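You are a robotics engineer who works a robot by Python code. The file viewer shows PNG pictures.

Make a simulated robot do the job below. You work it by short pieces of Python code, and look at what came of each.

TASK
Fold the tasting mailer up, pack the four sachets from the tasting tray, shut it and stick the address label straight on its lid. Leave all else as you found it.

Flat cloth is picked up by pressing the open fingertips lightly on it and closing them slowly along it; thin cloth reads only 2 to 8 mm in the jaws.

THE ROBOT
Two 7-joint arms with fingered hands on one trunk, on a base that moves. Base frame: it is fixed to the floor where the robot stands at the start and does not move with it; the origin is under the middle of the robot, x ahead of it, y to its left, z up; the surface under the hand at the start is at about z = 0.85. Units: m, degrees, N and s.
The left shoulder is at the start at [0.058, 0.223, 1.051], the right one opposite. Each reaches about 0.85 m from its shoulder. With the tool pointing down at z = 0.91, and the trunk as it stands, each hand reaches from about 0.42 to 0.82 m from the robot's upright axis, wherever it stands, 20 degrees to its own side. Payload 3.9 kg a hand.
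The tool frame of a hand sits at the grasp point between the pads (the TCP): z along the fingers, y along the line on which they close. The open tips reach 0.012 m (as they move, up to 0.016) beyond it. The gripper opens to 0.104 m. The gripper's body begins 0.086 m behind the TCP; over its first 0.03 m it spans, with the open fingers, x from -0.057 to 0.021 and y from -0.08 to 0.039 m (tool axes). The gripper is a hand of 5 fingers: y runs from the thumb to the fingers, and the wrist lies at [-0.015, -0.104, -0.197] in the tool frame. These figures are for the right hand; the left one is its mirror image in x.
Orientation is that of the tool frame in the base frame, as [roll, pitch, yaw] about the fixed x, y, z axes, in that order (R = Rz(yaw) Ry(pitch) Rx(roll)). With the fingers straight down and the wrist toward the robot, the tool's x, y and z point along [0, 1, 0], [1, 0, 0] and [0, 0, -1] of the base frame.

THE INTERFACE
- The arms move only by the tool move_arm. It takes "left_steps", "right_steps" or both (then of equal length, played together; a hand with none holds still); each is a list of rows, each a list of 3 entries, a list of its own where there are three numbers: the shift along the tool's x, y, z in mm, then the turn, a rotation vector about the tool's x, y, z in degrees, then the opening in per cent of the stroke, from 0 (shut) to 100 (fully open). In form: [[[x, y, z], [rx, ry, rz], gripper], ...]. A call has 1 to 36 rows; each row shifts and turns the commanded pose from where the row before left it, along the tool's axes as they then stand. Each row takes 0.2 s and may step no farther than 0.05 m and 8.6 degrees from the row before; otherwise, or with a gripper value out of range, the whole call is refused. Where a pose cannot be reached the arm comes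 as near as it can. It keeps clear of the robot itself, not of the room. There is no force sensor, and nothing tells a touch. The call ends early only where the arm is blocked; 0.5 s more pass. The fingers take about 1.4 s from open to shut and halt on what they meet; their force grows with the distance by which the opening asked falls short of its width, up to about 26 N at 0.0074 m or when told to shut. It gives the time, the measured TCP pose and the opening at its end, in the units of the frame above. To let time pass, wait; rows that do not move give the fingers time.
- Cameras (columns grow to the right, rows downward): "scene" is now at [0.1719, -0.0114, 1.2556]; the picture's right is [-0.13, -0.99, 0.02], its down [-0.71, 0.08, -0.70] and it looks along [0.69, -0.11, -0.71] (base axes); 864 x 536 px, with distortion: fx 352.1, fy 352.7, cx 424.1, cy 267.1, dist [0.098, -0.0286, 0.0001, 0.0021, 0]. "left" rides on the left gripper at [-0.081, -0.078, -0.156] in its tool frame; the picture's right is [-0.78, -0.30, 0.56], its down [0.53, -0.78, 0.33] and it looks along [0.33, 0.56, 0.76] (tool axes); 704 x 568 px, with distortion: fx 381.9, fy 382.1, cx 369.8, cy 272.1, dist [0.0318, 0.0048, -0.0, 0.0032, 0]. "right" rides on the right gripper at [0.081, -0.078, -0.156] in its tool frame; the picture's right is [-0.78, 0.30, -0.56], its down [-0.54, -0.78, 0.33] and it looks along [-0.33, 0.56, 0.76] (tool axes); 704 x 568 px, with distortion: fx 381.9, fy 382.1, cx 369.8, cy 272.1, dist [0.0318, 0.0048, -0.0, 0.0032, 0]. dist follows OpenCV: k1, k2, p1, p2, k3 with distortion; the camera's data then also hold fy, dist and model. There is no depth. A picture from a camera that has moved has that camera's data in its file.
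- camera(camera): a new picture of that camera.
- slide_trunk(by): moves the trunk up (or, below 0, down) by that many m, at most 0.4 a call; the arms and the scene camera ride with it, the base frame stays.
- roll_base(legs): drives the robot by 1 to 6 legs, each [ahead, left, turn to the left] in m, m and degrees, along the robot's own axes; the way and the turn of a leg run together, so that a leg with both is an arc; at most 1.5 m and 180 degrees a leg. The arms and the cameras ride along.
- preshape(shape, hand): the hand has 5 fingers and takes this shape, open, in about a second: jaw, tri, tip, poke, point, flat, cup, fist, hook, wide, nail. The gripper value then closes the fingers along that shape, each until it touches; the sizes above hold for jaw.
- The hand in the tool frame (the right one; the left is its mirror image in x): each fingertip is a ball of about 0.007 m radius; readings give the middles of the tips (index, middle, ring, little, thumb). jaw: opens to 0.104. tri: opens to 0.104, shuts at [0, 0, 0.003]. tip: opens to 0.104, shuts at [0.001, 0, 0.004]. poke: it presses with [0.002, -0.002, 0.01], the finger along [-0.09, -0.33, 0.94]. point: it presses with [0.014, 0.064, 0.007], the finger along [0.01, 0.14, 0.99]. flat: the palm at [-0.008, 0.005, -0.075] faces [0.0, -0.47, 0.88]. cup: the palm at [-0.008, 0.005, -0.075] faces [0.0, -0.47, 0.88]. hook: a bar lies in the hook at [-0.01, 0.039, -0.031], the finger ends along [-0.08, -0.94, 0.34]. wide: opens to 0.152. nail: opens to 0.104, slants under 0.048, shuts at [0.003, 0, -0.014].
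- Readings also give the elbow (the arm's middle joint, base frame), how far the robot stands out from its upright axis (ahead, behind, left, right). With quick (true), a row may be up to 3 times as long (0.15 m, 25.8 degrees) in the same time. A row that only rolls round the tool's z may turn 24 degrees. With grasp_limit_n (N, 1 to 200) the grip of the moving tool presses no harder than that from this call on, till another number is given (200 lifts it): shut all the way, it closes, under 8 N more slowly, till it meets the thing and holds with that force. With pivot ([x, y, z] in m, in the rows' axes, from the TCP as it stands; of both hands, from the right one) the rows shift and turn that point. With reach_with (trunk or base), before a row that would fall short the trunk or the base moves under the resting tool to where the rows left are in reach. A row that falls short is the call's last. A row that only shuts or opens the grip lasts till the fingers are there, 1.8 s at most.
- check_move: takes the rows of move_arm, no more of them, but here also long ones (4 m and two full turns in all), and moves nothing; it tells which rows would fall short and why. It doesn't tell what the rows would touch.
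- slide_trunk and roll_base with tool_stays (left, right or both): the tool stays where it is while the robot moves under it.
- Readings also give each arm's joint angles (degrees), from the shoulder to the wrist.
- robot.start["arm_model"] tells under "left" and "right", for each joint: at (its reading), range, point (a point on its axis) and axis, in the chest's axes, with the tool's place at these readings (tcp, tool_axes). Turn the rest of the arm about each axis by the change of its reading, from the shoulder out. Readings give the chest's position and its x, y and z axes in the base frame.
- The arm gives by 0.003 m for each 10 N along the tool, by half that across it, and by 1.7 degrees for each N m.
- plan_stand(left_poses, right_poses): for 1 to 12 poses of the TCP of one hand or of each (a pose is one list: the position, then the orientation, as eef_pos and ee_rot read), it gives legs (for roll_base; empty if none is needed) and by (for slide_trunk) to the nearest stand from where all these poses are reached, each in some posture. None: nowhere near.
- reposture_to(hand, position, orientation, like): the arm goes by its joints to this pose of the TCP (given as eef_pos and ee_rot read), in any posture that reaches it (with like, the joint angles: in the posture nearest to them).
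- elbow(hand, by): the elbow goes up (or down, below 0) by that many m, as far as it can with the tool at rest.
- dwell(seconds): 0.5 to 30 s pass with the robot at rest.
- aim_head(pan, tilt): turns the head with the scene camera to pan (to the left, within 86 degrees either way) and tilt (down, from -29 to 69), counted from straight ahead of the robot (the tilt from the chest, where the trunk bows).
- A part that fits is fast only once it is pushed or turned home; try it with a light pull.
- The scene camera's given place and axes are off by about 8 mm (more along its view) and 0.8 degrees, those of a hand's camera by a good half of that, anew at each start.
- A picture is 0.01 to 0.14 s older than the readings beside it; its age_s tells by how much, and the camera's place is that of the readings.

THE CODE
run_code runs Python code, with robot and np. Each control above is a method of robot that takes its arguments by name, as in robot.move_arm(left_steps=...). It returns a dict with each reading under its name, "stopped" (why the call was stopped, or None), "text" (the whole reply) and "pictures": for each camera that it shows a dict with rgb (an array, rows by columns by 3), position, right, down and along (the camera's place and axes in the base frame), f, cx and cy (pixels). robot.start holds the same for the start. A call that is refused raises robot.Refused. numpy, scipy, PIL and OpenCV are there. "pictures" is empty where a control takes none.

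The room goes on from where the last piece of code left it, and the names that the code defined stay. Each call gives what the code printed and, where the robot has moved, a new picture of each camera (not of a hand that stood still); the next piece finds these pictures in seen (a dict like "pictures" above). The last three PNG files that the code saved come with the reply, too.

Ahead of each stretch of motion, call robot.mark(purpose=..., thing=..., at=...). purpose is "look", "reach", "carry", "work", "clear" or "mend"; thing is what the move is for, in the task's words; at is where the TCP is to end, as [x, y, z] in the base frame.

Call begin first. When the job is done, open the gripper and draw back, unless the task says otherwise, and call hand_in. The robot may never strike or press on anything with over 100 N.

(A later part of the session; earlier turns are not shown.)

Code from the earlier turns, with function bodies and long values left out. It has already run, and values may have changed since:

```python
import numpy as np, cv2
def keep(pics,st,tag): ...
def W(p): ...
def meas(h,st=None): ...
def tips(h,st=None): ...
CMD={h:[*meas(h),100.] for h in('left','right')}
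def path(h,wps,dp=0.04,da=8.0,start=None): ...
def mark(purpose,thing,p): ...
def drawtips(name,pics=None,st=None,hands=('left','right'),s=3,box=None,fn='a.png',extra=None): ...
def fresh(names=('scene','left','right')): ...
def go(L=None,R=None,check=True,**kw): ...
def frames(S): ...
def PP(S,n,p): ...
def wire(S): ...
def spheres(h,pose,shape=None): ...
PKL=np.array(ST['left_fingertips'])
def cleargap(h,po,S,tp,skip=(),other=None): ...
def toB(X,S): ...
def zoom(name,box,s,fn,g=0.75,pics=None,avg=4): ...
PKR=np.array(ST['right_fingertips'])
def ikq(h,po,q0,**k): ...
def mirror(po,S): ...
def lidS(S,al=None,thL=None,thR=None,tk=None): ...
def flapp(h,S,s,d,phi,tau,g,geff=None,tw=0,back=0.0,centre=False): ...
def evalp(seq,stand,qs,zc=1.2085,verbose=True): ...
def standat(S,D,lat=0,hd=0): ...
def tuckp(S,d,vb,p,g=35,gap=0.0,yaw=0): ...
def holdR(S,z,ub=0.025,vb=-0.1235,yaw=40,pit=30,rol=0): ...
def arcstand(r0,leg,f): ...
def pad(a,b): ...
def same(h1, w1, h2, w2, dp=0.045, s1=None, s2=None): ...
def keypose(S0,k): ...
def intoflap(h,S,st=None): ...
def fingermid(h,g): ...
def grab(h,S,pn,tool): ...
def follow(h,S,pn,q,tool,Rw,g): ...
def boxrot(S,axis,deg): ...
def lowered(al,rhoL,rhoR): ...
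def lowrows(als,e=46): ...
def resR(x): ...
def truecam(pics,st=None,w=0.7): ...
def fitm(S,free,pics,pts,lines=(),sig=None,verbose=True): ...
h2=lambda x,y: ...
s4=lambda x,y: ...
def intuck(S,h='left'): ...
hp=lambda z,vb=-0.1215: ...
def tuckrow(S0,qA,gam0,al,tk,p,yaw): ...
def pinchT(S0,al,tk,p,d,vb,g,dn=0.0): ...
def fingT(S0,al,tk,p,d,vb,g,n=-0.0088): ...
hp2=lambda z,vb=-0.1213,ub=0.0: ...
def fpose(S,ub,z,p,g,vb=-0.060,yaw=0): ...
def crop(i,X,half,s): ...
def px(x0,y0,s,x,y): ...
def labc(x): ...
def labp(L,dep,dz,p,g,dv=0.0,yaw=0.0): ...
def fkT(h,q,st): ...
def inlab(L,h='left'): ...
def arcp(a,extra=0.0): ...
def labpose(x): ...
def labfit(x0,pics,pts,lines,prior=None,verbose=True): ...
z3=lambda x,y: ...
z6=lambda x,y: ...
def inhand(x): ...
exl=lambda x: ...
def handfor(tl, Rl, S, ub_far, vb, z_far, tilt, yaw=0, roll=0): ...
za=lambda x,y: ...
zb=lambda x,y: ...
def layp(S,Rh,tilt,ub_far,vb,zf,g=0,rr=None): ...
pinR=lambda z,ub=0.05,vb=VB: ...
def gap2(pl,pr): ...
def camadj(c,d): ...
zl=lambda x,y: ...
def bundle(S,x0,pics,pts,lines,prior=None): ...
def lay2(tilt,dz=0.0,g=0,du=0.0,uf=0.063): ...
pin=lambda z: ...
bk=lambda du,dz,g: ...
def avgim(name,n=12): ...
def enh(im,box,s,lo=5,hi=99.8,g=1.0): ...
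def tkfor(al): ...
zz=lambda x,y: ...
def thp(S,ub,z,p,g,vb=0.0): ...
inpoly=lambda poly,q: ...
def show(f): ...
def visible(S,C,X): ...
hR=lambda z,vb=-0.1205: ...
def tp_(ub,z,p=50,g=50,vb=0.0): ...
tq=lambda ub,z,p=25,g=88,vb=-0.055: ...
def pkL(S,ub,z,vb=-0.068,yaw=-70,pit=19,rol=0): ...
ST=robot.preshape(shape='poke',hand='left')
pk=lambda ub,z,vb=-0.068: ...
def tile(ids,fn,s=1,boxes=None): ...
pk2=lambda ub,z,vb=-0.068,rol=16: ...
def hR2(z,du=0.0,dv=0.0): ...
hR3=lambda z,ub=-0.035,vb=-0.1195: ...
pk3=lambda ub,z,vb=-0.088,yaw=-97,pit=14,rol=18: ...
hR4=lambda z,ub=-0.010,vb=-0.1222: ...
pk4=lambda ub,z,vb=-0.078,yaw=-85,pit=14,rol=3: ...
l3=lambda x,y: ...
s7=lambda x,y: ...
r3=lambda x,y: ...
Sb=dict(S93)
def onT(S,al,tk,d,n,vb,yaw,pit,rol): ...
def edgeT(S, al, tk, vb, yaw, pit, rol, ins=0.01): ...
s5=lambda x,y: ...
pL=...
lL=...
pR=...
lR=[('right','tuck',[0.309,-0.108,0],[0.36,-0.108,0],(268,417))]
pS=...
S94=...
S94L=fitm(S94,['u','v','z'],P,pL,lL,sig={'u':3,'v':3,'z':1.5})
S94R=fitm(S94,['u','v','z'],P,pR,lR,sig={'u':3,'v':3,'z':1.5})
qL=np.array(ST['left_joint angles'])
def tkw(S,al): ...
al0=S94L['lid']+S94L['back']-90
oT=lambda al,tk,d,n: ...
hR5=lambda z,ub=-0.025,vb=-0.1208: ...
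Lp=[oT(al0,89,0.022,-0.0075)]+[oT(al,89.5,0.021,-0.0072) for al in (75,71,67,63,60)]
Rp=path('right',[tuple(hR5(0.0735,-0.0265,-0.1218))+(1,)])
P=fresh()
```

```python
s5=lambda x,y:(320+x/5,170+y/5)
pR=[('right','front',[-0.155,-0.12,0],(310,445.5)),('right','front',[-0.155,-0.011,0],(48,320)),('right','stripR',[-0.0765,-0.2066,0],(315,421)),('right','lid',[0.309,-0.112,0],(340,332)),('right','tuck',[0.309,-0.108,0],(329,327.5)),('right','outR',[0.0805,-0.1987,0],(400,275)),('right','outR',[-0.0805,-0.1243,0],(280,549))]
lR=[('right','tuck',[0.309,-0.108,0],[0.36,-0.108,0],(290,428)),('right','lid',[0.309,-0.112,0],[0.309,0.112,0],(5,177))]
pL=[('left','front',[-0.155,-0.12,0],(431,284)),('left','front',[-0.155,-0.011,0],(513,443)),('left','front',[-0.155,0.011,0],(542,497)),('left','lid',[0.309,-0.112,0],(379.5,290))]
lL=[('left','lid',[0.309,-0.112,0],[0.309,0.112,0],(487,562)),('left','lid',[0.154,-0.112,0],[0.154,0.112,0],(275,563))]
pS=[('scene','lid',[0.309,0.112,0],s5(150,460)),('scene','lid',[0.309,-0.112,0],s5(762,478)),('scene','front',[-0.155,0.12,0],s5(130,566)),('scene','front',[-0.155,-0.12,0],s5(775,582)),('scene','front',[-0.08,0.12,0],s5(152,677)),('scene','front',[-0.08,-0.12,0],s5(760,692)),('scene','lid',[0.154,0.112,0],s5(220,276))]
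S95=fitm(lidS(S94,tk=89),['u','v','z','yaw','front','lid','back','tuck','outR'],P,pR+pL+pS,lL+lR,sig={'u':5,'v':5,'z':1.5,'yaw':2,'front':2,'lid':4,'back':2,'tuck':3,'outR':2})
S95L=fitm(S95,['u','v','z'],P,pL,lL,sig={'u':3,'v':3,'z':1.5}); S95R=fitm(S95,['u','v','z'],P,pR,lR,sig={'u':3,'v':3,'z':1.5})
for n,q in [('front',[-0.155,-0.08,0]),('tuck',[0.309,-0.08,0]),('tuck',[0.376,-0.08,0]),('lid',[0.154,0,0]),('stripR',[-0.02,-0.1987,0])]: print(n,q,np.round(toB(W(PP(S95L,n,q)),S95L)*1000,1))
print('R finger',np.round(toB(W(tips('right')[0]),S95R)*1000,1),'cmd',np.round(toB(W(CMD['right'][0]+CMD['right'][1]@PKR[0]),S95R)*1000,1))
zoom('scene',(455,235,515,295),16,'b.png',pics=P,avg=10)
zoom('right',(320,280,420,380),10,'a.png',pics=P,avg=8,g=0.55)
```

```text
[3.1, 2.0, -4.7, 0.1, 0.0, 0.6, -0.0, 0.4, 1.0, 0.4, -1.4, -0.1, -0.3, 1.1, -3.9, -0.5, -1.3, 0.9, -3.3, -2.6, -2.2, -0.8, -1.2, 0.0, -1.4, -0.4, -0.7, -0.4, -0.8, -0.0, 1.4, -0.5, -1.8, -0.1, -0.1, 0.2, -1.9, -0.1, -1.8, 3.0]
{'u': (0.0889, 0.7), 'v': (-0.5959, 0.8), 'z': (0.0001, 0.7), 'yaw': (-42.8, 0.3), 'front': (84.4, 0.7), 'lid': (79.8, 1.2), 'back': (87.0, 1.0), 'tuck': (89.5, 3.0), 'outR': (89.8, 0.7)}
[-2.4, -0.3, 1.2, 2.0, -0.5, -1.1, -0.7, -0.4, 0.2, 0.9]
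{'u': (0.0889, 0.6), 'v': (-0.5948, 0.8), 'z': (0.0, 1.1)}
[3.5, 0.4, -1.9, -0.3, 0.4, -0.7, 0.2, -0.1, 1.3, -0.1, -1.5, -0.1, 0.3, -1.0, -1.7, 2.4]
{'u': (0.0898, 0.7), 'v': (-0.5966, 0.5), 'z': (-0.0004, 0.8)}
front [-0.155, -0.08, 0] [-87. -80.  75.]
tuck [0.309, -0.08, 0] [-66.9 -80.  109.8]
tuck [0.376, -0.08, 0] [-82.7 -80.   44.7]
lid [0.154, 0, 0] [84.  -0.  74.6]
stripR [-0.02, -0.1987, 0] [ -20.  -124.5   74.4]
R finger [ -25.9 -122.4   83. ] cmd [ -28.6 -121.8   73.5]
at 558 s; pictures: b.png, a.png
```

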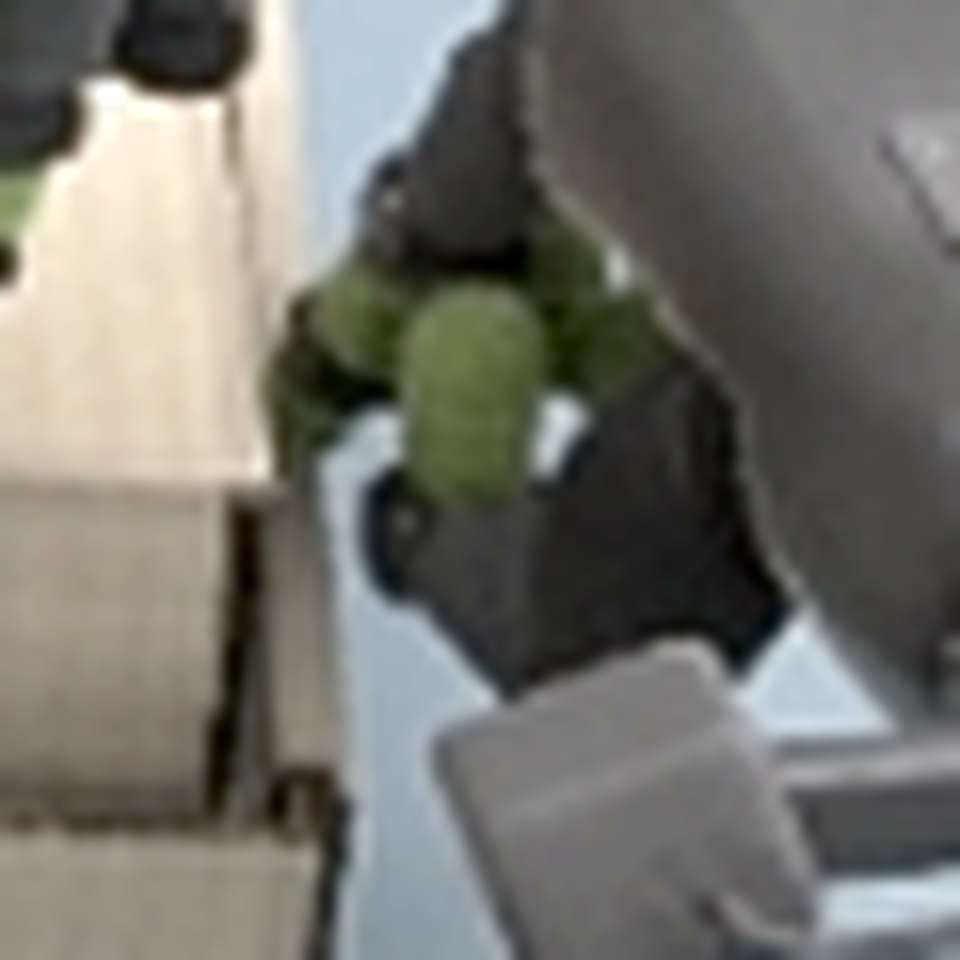

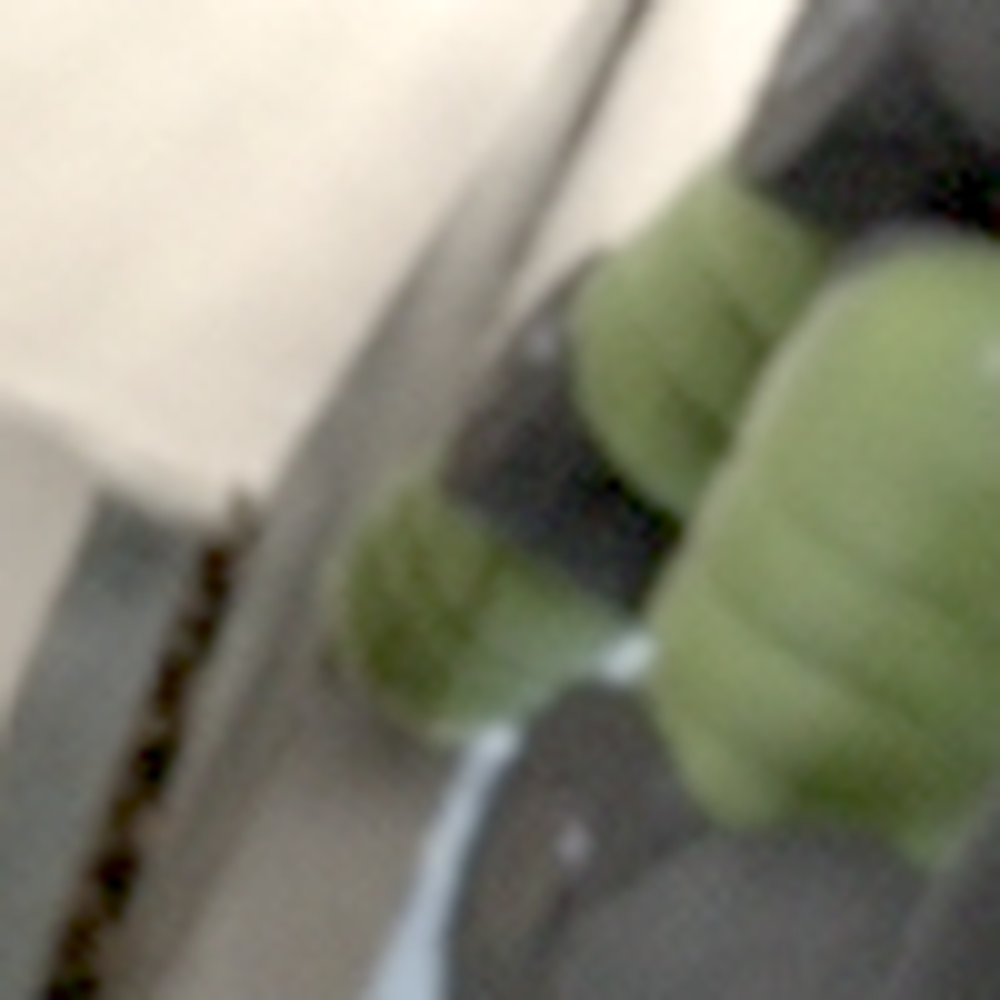

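```python
al0=S95L['lid']+S95L['back']-90; tk0=tkw(S95L,al0)[0]; print(al0,tk0)
oT=lambda al,tk,d,n: onT(S95L,al,tk,d,n,-0.077,-90,12,1.5)
hR6=lambda z,ub=-0.015,vb=-0.1232: holdR(S95R,z,ub,vb,2,28,20)
Rp=path('right',[tuple(hR6(0.088,-0.022,-0.1245))+(2,),tuple(hR6(0.087,-0.015,-0.1235))+(1,),tuple(hR6(0.0715))+(2,)])
Lp=path('left',[tuple(oT(al0,tk0,-0.018,-0.014))+(2,),tuple(oT(al0,tk0,0.015,-0.0135))+(3,)])
for a,b in zip(Lp,Rp): print(cleargap('left',a,lidS(S95L,tk=tk0),PKL,other=spheres('right',b,PKR)),cleargap('right',b,S95R,PKR,skip=[('index3',k) for k in('stripR','outR','inR','earFR','earBR')],other=spheres('left',a,PKL)))
go(L=Lp,R=Rp,quiet=True)
print('L finger',intuck(lidS(S95L,tk=tk0))[0],'R finger',np.round(toB(W(tips('right')[0]),S95R)*1000,1))
Lp=[oT(al0,tk0,0.015,-0.0060),oT(al0-3,tk0,0.015,-0.0040),oT(al0-7,tk0,0.015,-0.0025)]
for a in Lp: print(cleargap('left',a,lidS(S95L,al0,None,None,tk0),PKL,skip=[('index3','tuck'),('index2','tuck'),('index3','lid'),('index2','lid')]))
Rp=path('right',[tuple(hR6(0.0715,-0.019,-0.1232))+(1,)])
go(L=Lp,R=Rp)
P=fresh(); print('L finger',np.round(toB(W(tips('left')[0]),S95L)*1000,1),'R finger',np.round(toB(W(tips('right')[0]),S95R)*1000,1))
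drawtips('right',pics=P,s=2,fn='a.png',extra=wire(lidS(S95R,al0-7,None,None,89)))
```

```text
76.85981153478414 90.2421661823862
(15, 'index3|lid') (1, 'index3|dustR')
(13, 'index3|lid') (2, 'index3|dustR')
(6, 'index3|tuck') (1, 'index3|dustR')
(4, 'index3|tuck') (1, 'index3|dustR')
(4, 'index3|tuck') (1, 'index3|dustR')
L finger [14.7, -77.7, -13.0] R finger [ -13.3 -124.8   83.3]
(4, 'thumb2|tuck')
(8, 'thumb2|lid')
(17, 'thumb2|lid')
t 560.9
left poke p [-0.0115 -0.6045  0.1188] err mm [0.2 0.8 1.2] rot [ 0.1 -0.4 -0.1] w 0.0 elbow [ 0.02 -0.21  0.26] q [71.1, 13.3, -63.3, 59.8, 101.3, -67.7, -57.5]
   tips tool [[-2.6, -2.0, 1.8], [9.3, -4.6, -46.6], [26.0, -7.4, -54.4], [36.9, -9.5, -61.7], [-6.3, -3.1, -40.8]]
   tips bench [[-12.3, -601.6, 116.6], [4.2, -599.8, 163.6], [19.4, -607.8, 171.0], [29.7, -612.4, 177.9], [-9.0, -591.3, 158.0]]
right poke p [-0.0103 -0.6761  0.0844] err mm [ 0.3  0.3 11.5] rot [-0.9  0.4 -0.4] w 0.0001 elbow [-0.47 -0.54  0.07] q [24.8, 12.7, -21.0, 99.0, 12.1, -48.0, 28.2]
   tips tool [[1.8, 6.0, 5.6], [-8.6, -3.6, -46.6], [-25.1, -7.0, -54.8], [-36.8, -9.7, -62.5], [5.8, -2.7, -40.8]]
   tips bench [[-2.3, -678.2, 83.3], [-43.5, -679.6, 118.3], [-58.4, -690.9, 118.3], [-70.2, -698.7, 119.8], [-32.6, -668.5, 118.3]]
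L finger [-69.7 -73.8 116.6] R finger [ -12.1 -122.4   83.3]
at 561 s; pictures: scene, right, left, a.png
```

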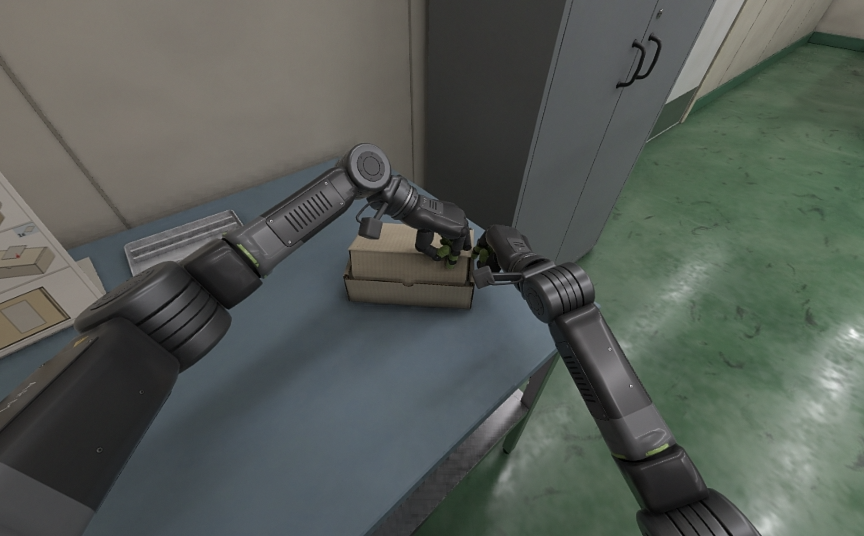

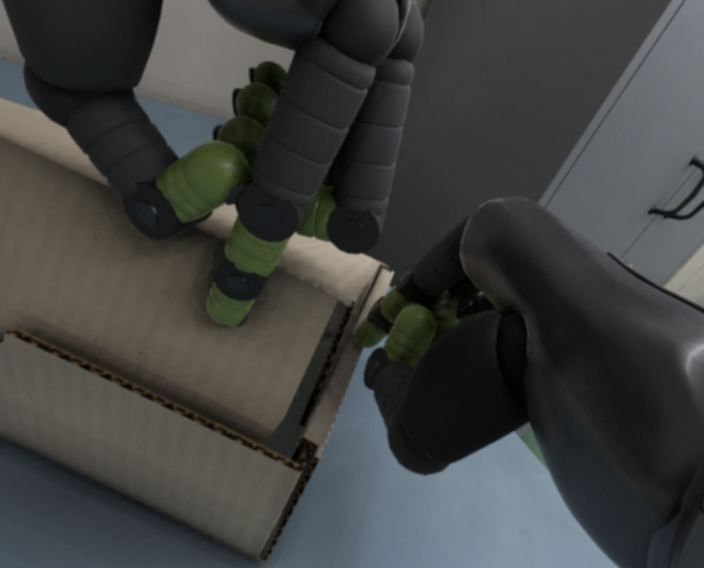

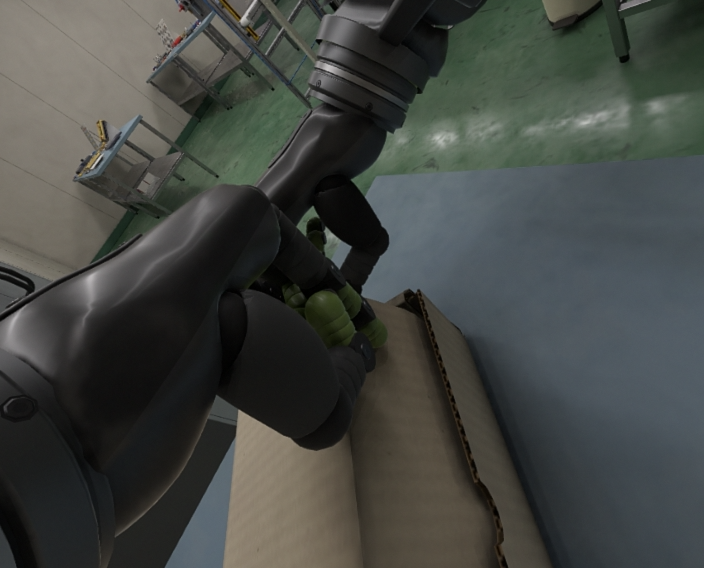

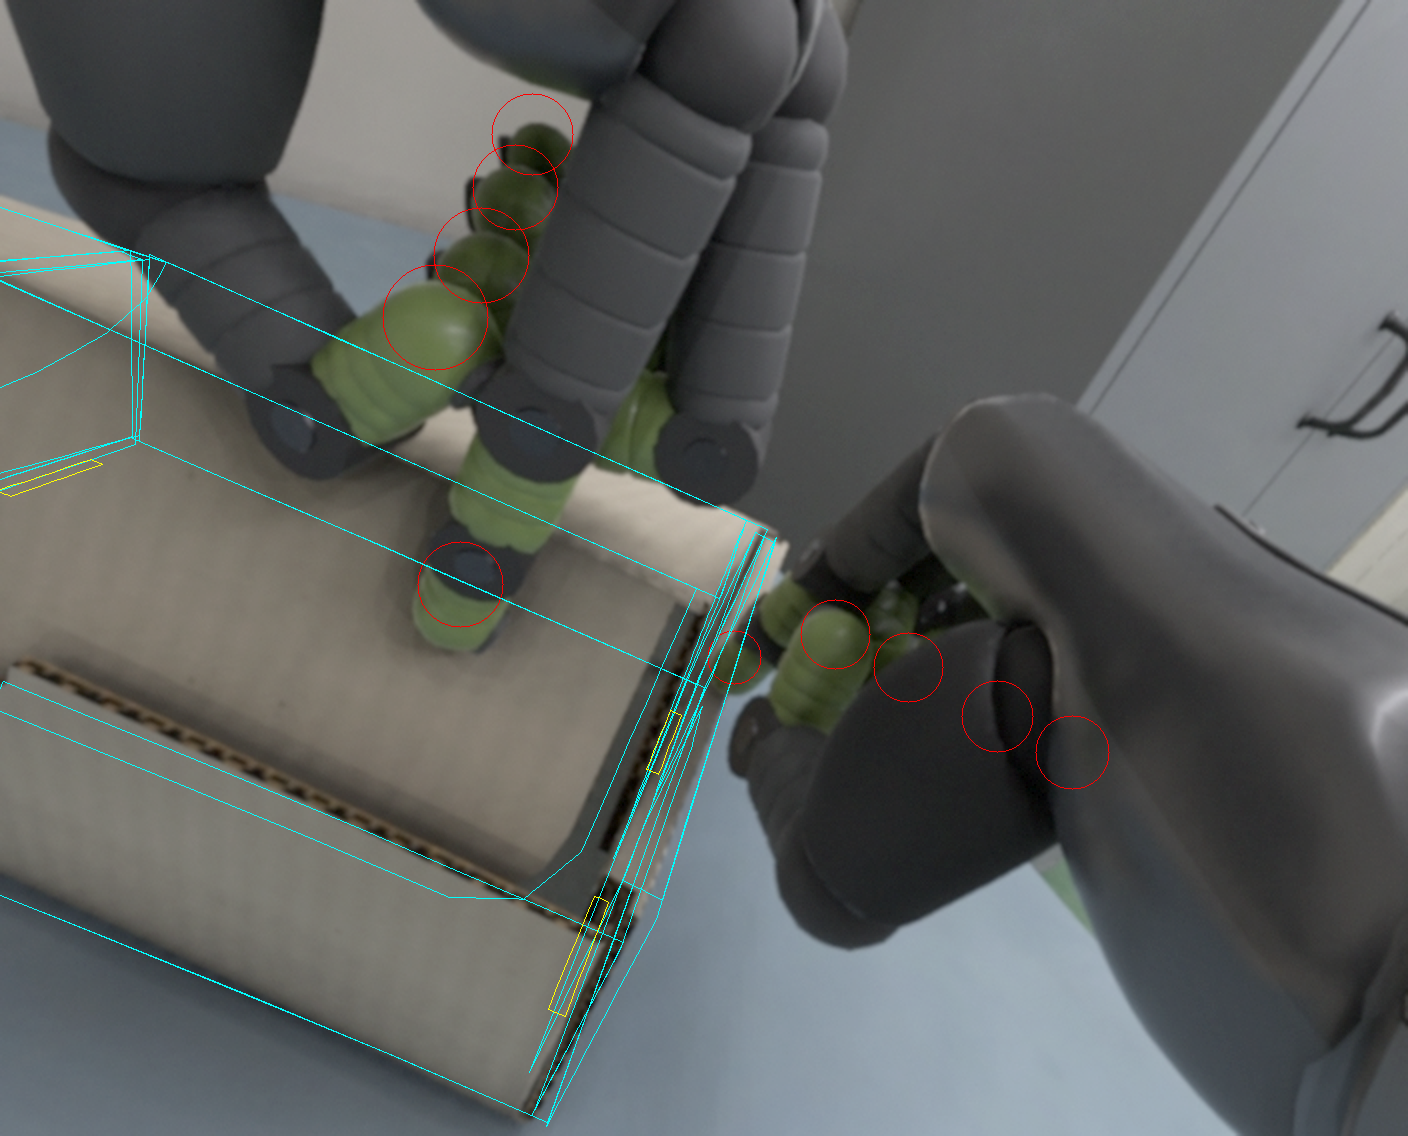

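```python
Lp=[oT(al0-10.5,tk0,0.015,-0.0018),oT(al0-14,tk0,0.015,-0.0015),oT(al0-17.5,tk0,0.015,-0.0025)]
go(L=Lp)
P=fresh(); print('L finger',np.round(toB(W(tips('left')[0]),S95L)*1000,1),'R finger',np.round(toB(W(tips('right')[0]),S95R)*1000,1))
drawtips('right',pics=P,s=2,fn='a.png',extra=wire(lidS(S95R,al0-16,None,None,85)))
```

```text
t 562.1
left poke p [-0.0057 -0.6115  0.1464] err mm [-1.2  0.5  1.7] rot [ 0.2 -0.5  0.2] w 0.0 elbow [ 0.03 -0.23  0.28] q [74.2, 11.8, -62.1, 56.7, 101.9, -70.4, -57.4]
   tips tool [[-2.7, -1.1, 3.4], [9.3, -4.6, -46.6], [26.0, -7.4, -54.4], [36.9, -9.5, -61.7], [-6.3, -3.1, -40.8]]
   tips bench [[-7.4, -609.4, 142.8], [10.1, -606.9, 191.2], [25.2, -615.0, 198.6], [35.5, -619.7, 205.5], [-3.1, -598.4, 185.6]]
right poke p [-0.01   -0.6789  0.0846] err mm [ 0.6 -2.5 11.7] rot [-1.1  0.3 -0.3] w 0.0001 elbow [-0.47 -0.54  0.07] q [24.9, 12.8, -20.9, 98.9, 12.1, -47.9, 28.2]
   tips tool [[3.2, 1.5, 3.8], [-8.6, -3.6, -46.6], [-25.1, -7.0, -54.8], [-36.8, -9.7, -62.5], [5.8, -2.7, -40.8]]
   tips bench [[-5.3, -677.2, 83.2], [-43.2, -682.2, 118.4], [-58.2, -693.5, 118.5], [-70.1, -701.2, 119.9], [-32.3, -671.1, 118.5]]
L finger [-60.7 -76.1 142.8] R finger [ -15.  -123.7   83.2]
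at 562 s; pictures: scene, left, a.png
```

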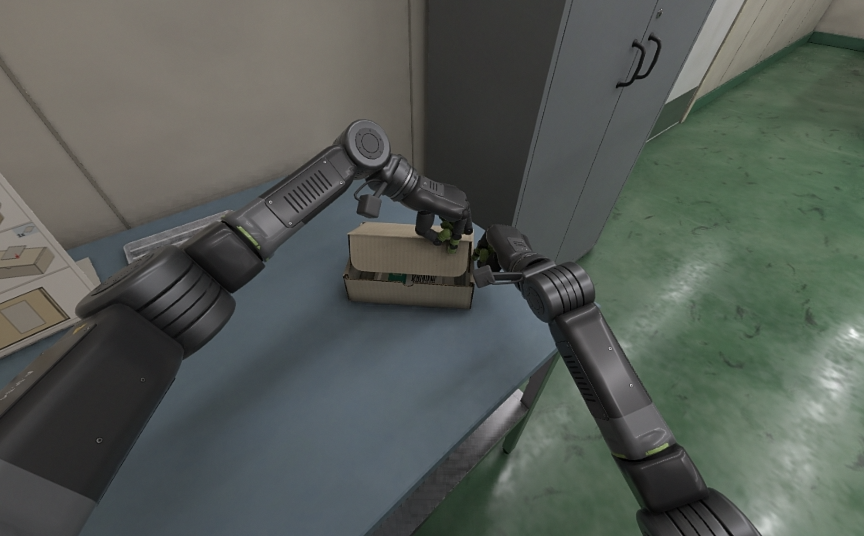

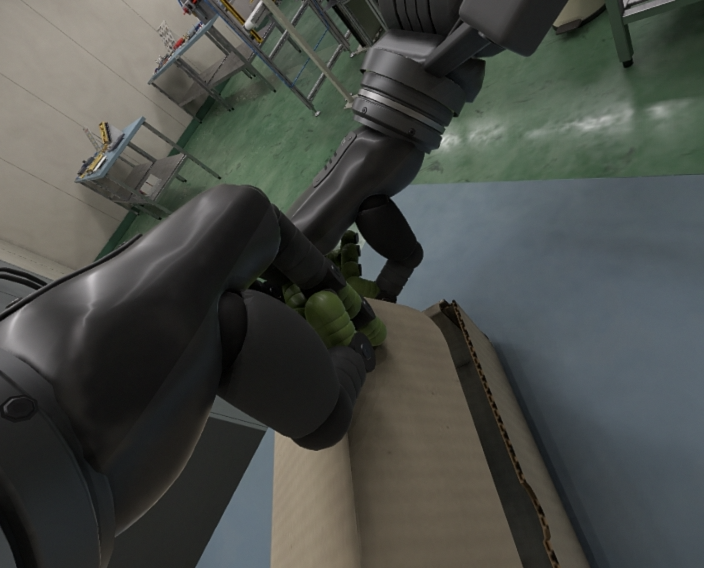

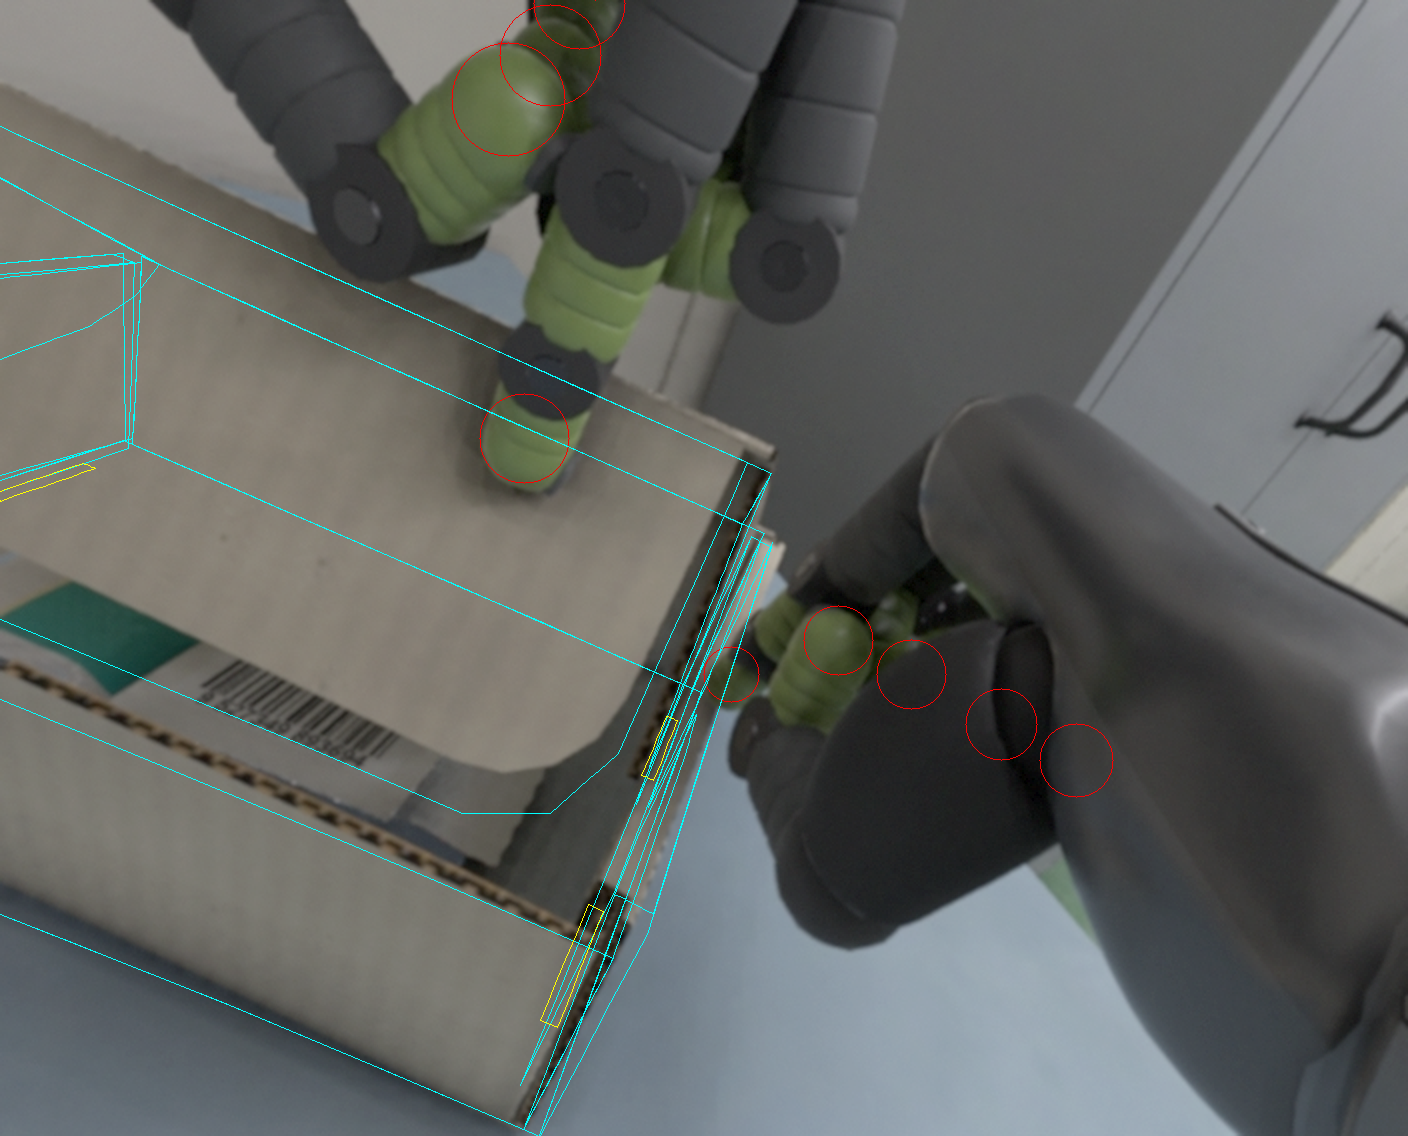

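```python
keep(P,ST,'open2')
Sb=dict(S95); Sb.update(u=0.0935,v=-0.5985,yaw=-44.0)
Lp=path('left',[tuple(oT(al0-17.5,tk0,0.016,-0.012))+(1,),tuple(pkL(Sb,-0.095,0.150,-0.060,-86,17,24)),tuple(pkL(Sb,-0.125,0.128,-0.045,-82,20,48)),tuple(pkL(Sb,-0.128,0.098,-0.04,-80,22,62))],dp=0.03)
So=lidS(Sb,60,None,None,74); spR=spheres('right',meas('right'),PKR)
for a in Lp: print(cleargap('left',a,So,PKL,other=spR),round(min(spheres('left',a,PKL)[0][:,2]-spheres('left',a,PKL)[1]),3))
mark('mend','mailer lid (open it to take the address label out)',Lp[-1][0])
go(L=Lp)
P=fresh()
drawtips('right',pics=P,s=2,fn='a.png',extra=wire(So))
drawtips('left',pics=P,s=2,fn='b.png',extra=wire(So))
drawtips('scene',pics=P,s=5,box=(320,170,560,350),fn='c.png',extra=wire(So))
```

```text
(1, 'index3|tuck') 0.139
(7, 'index3|tuck') 0.14
(13, 'index3|tuck') 0.142
(20, 'index3|tuck') 0.143
(21, 'index3|tuck') 0.137
(20, 'index1|other camera') 0.132
(18, 'index1|other camera') 0.126
(21, 'index1|other camera') 0.119
(19, 'index3|tuck') 0.082
(21, 'index3|tuck') 0.044
t 564.7
left poke p [-0.0263 -0.5368  0.0992] err mm [ 0.5 -0.7 -1.9] rot [-0.1 -0.1 -0.2] w 0.0 elbow [-0.05 -0.04  0.1 ] q [25.2, 28.2, -51.7, 115.0, -7.1, -30.6, -12.1]
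   tips tool [[-3.4, 0.4, 3.0], [9.3, -4.6, -46.6], [26.0, -7.4, -54.4], [36.9, -9.5, -61.7], [-6.3, -3.1, -40.8]]
   tips bench [[-26.6, -539.1, 95.3], [-48.0, -503.3, 125.4], [-41.9, -496.0, 141.4], [-39.1, -489.5, 152.7], [-54.1, -508.4, 110.7]]
right poke p [-0.0101 -0.6787  0.0845] err mm [ 0.6 -2.3 11.6] rot [-1.   0.2 -0.2] w 0.0001 elbow [-0.47 -0.54  0.07] q [24.9, 12.8, -20.9, 98.9, 12.2, -48.0, 28.2]
   tips tool [[3.0, -2.0, 2.2], [-8.6, -3.6, -46.6], [-25.1, -7.0, -54.8], [-36.8, -9.7, -62.5], [6.1, -4.6, -41.5]]
   tips bench [[-8.7, -675.1, 82.6], [-43.3, -682.0, 118.4], [-58.2, -693.2, 118.4], [-70.1, -701.0, 119.9], [-33.9, -669.6, 118.2]]
at 565 s; pictures: scene, left, a.png, b.png, c.png
```

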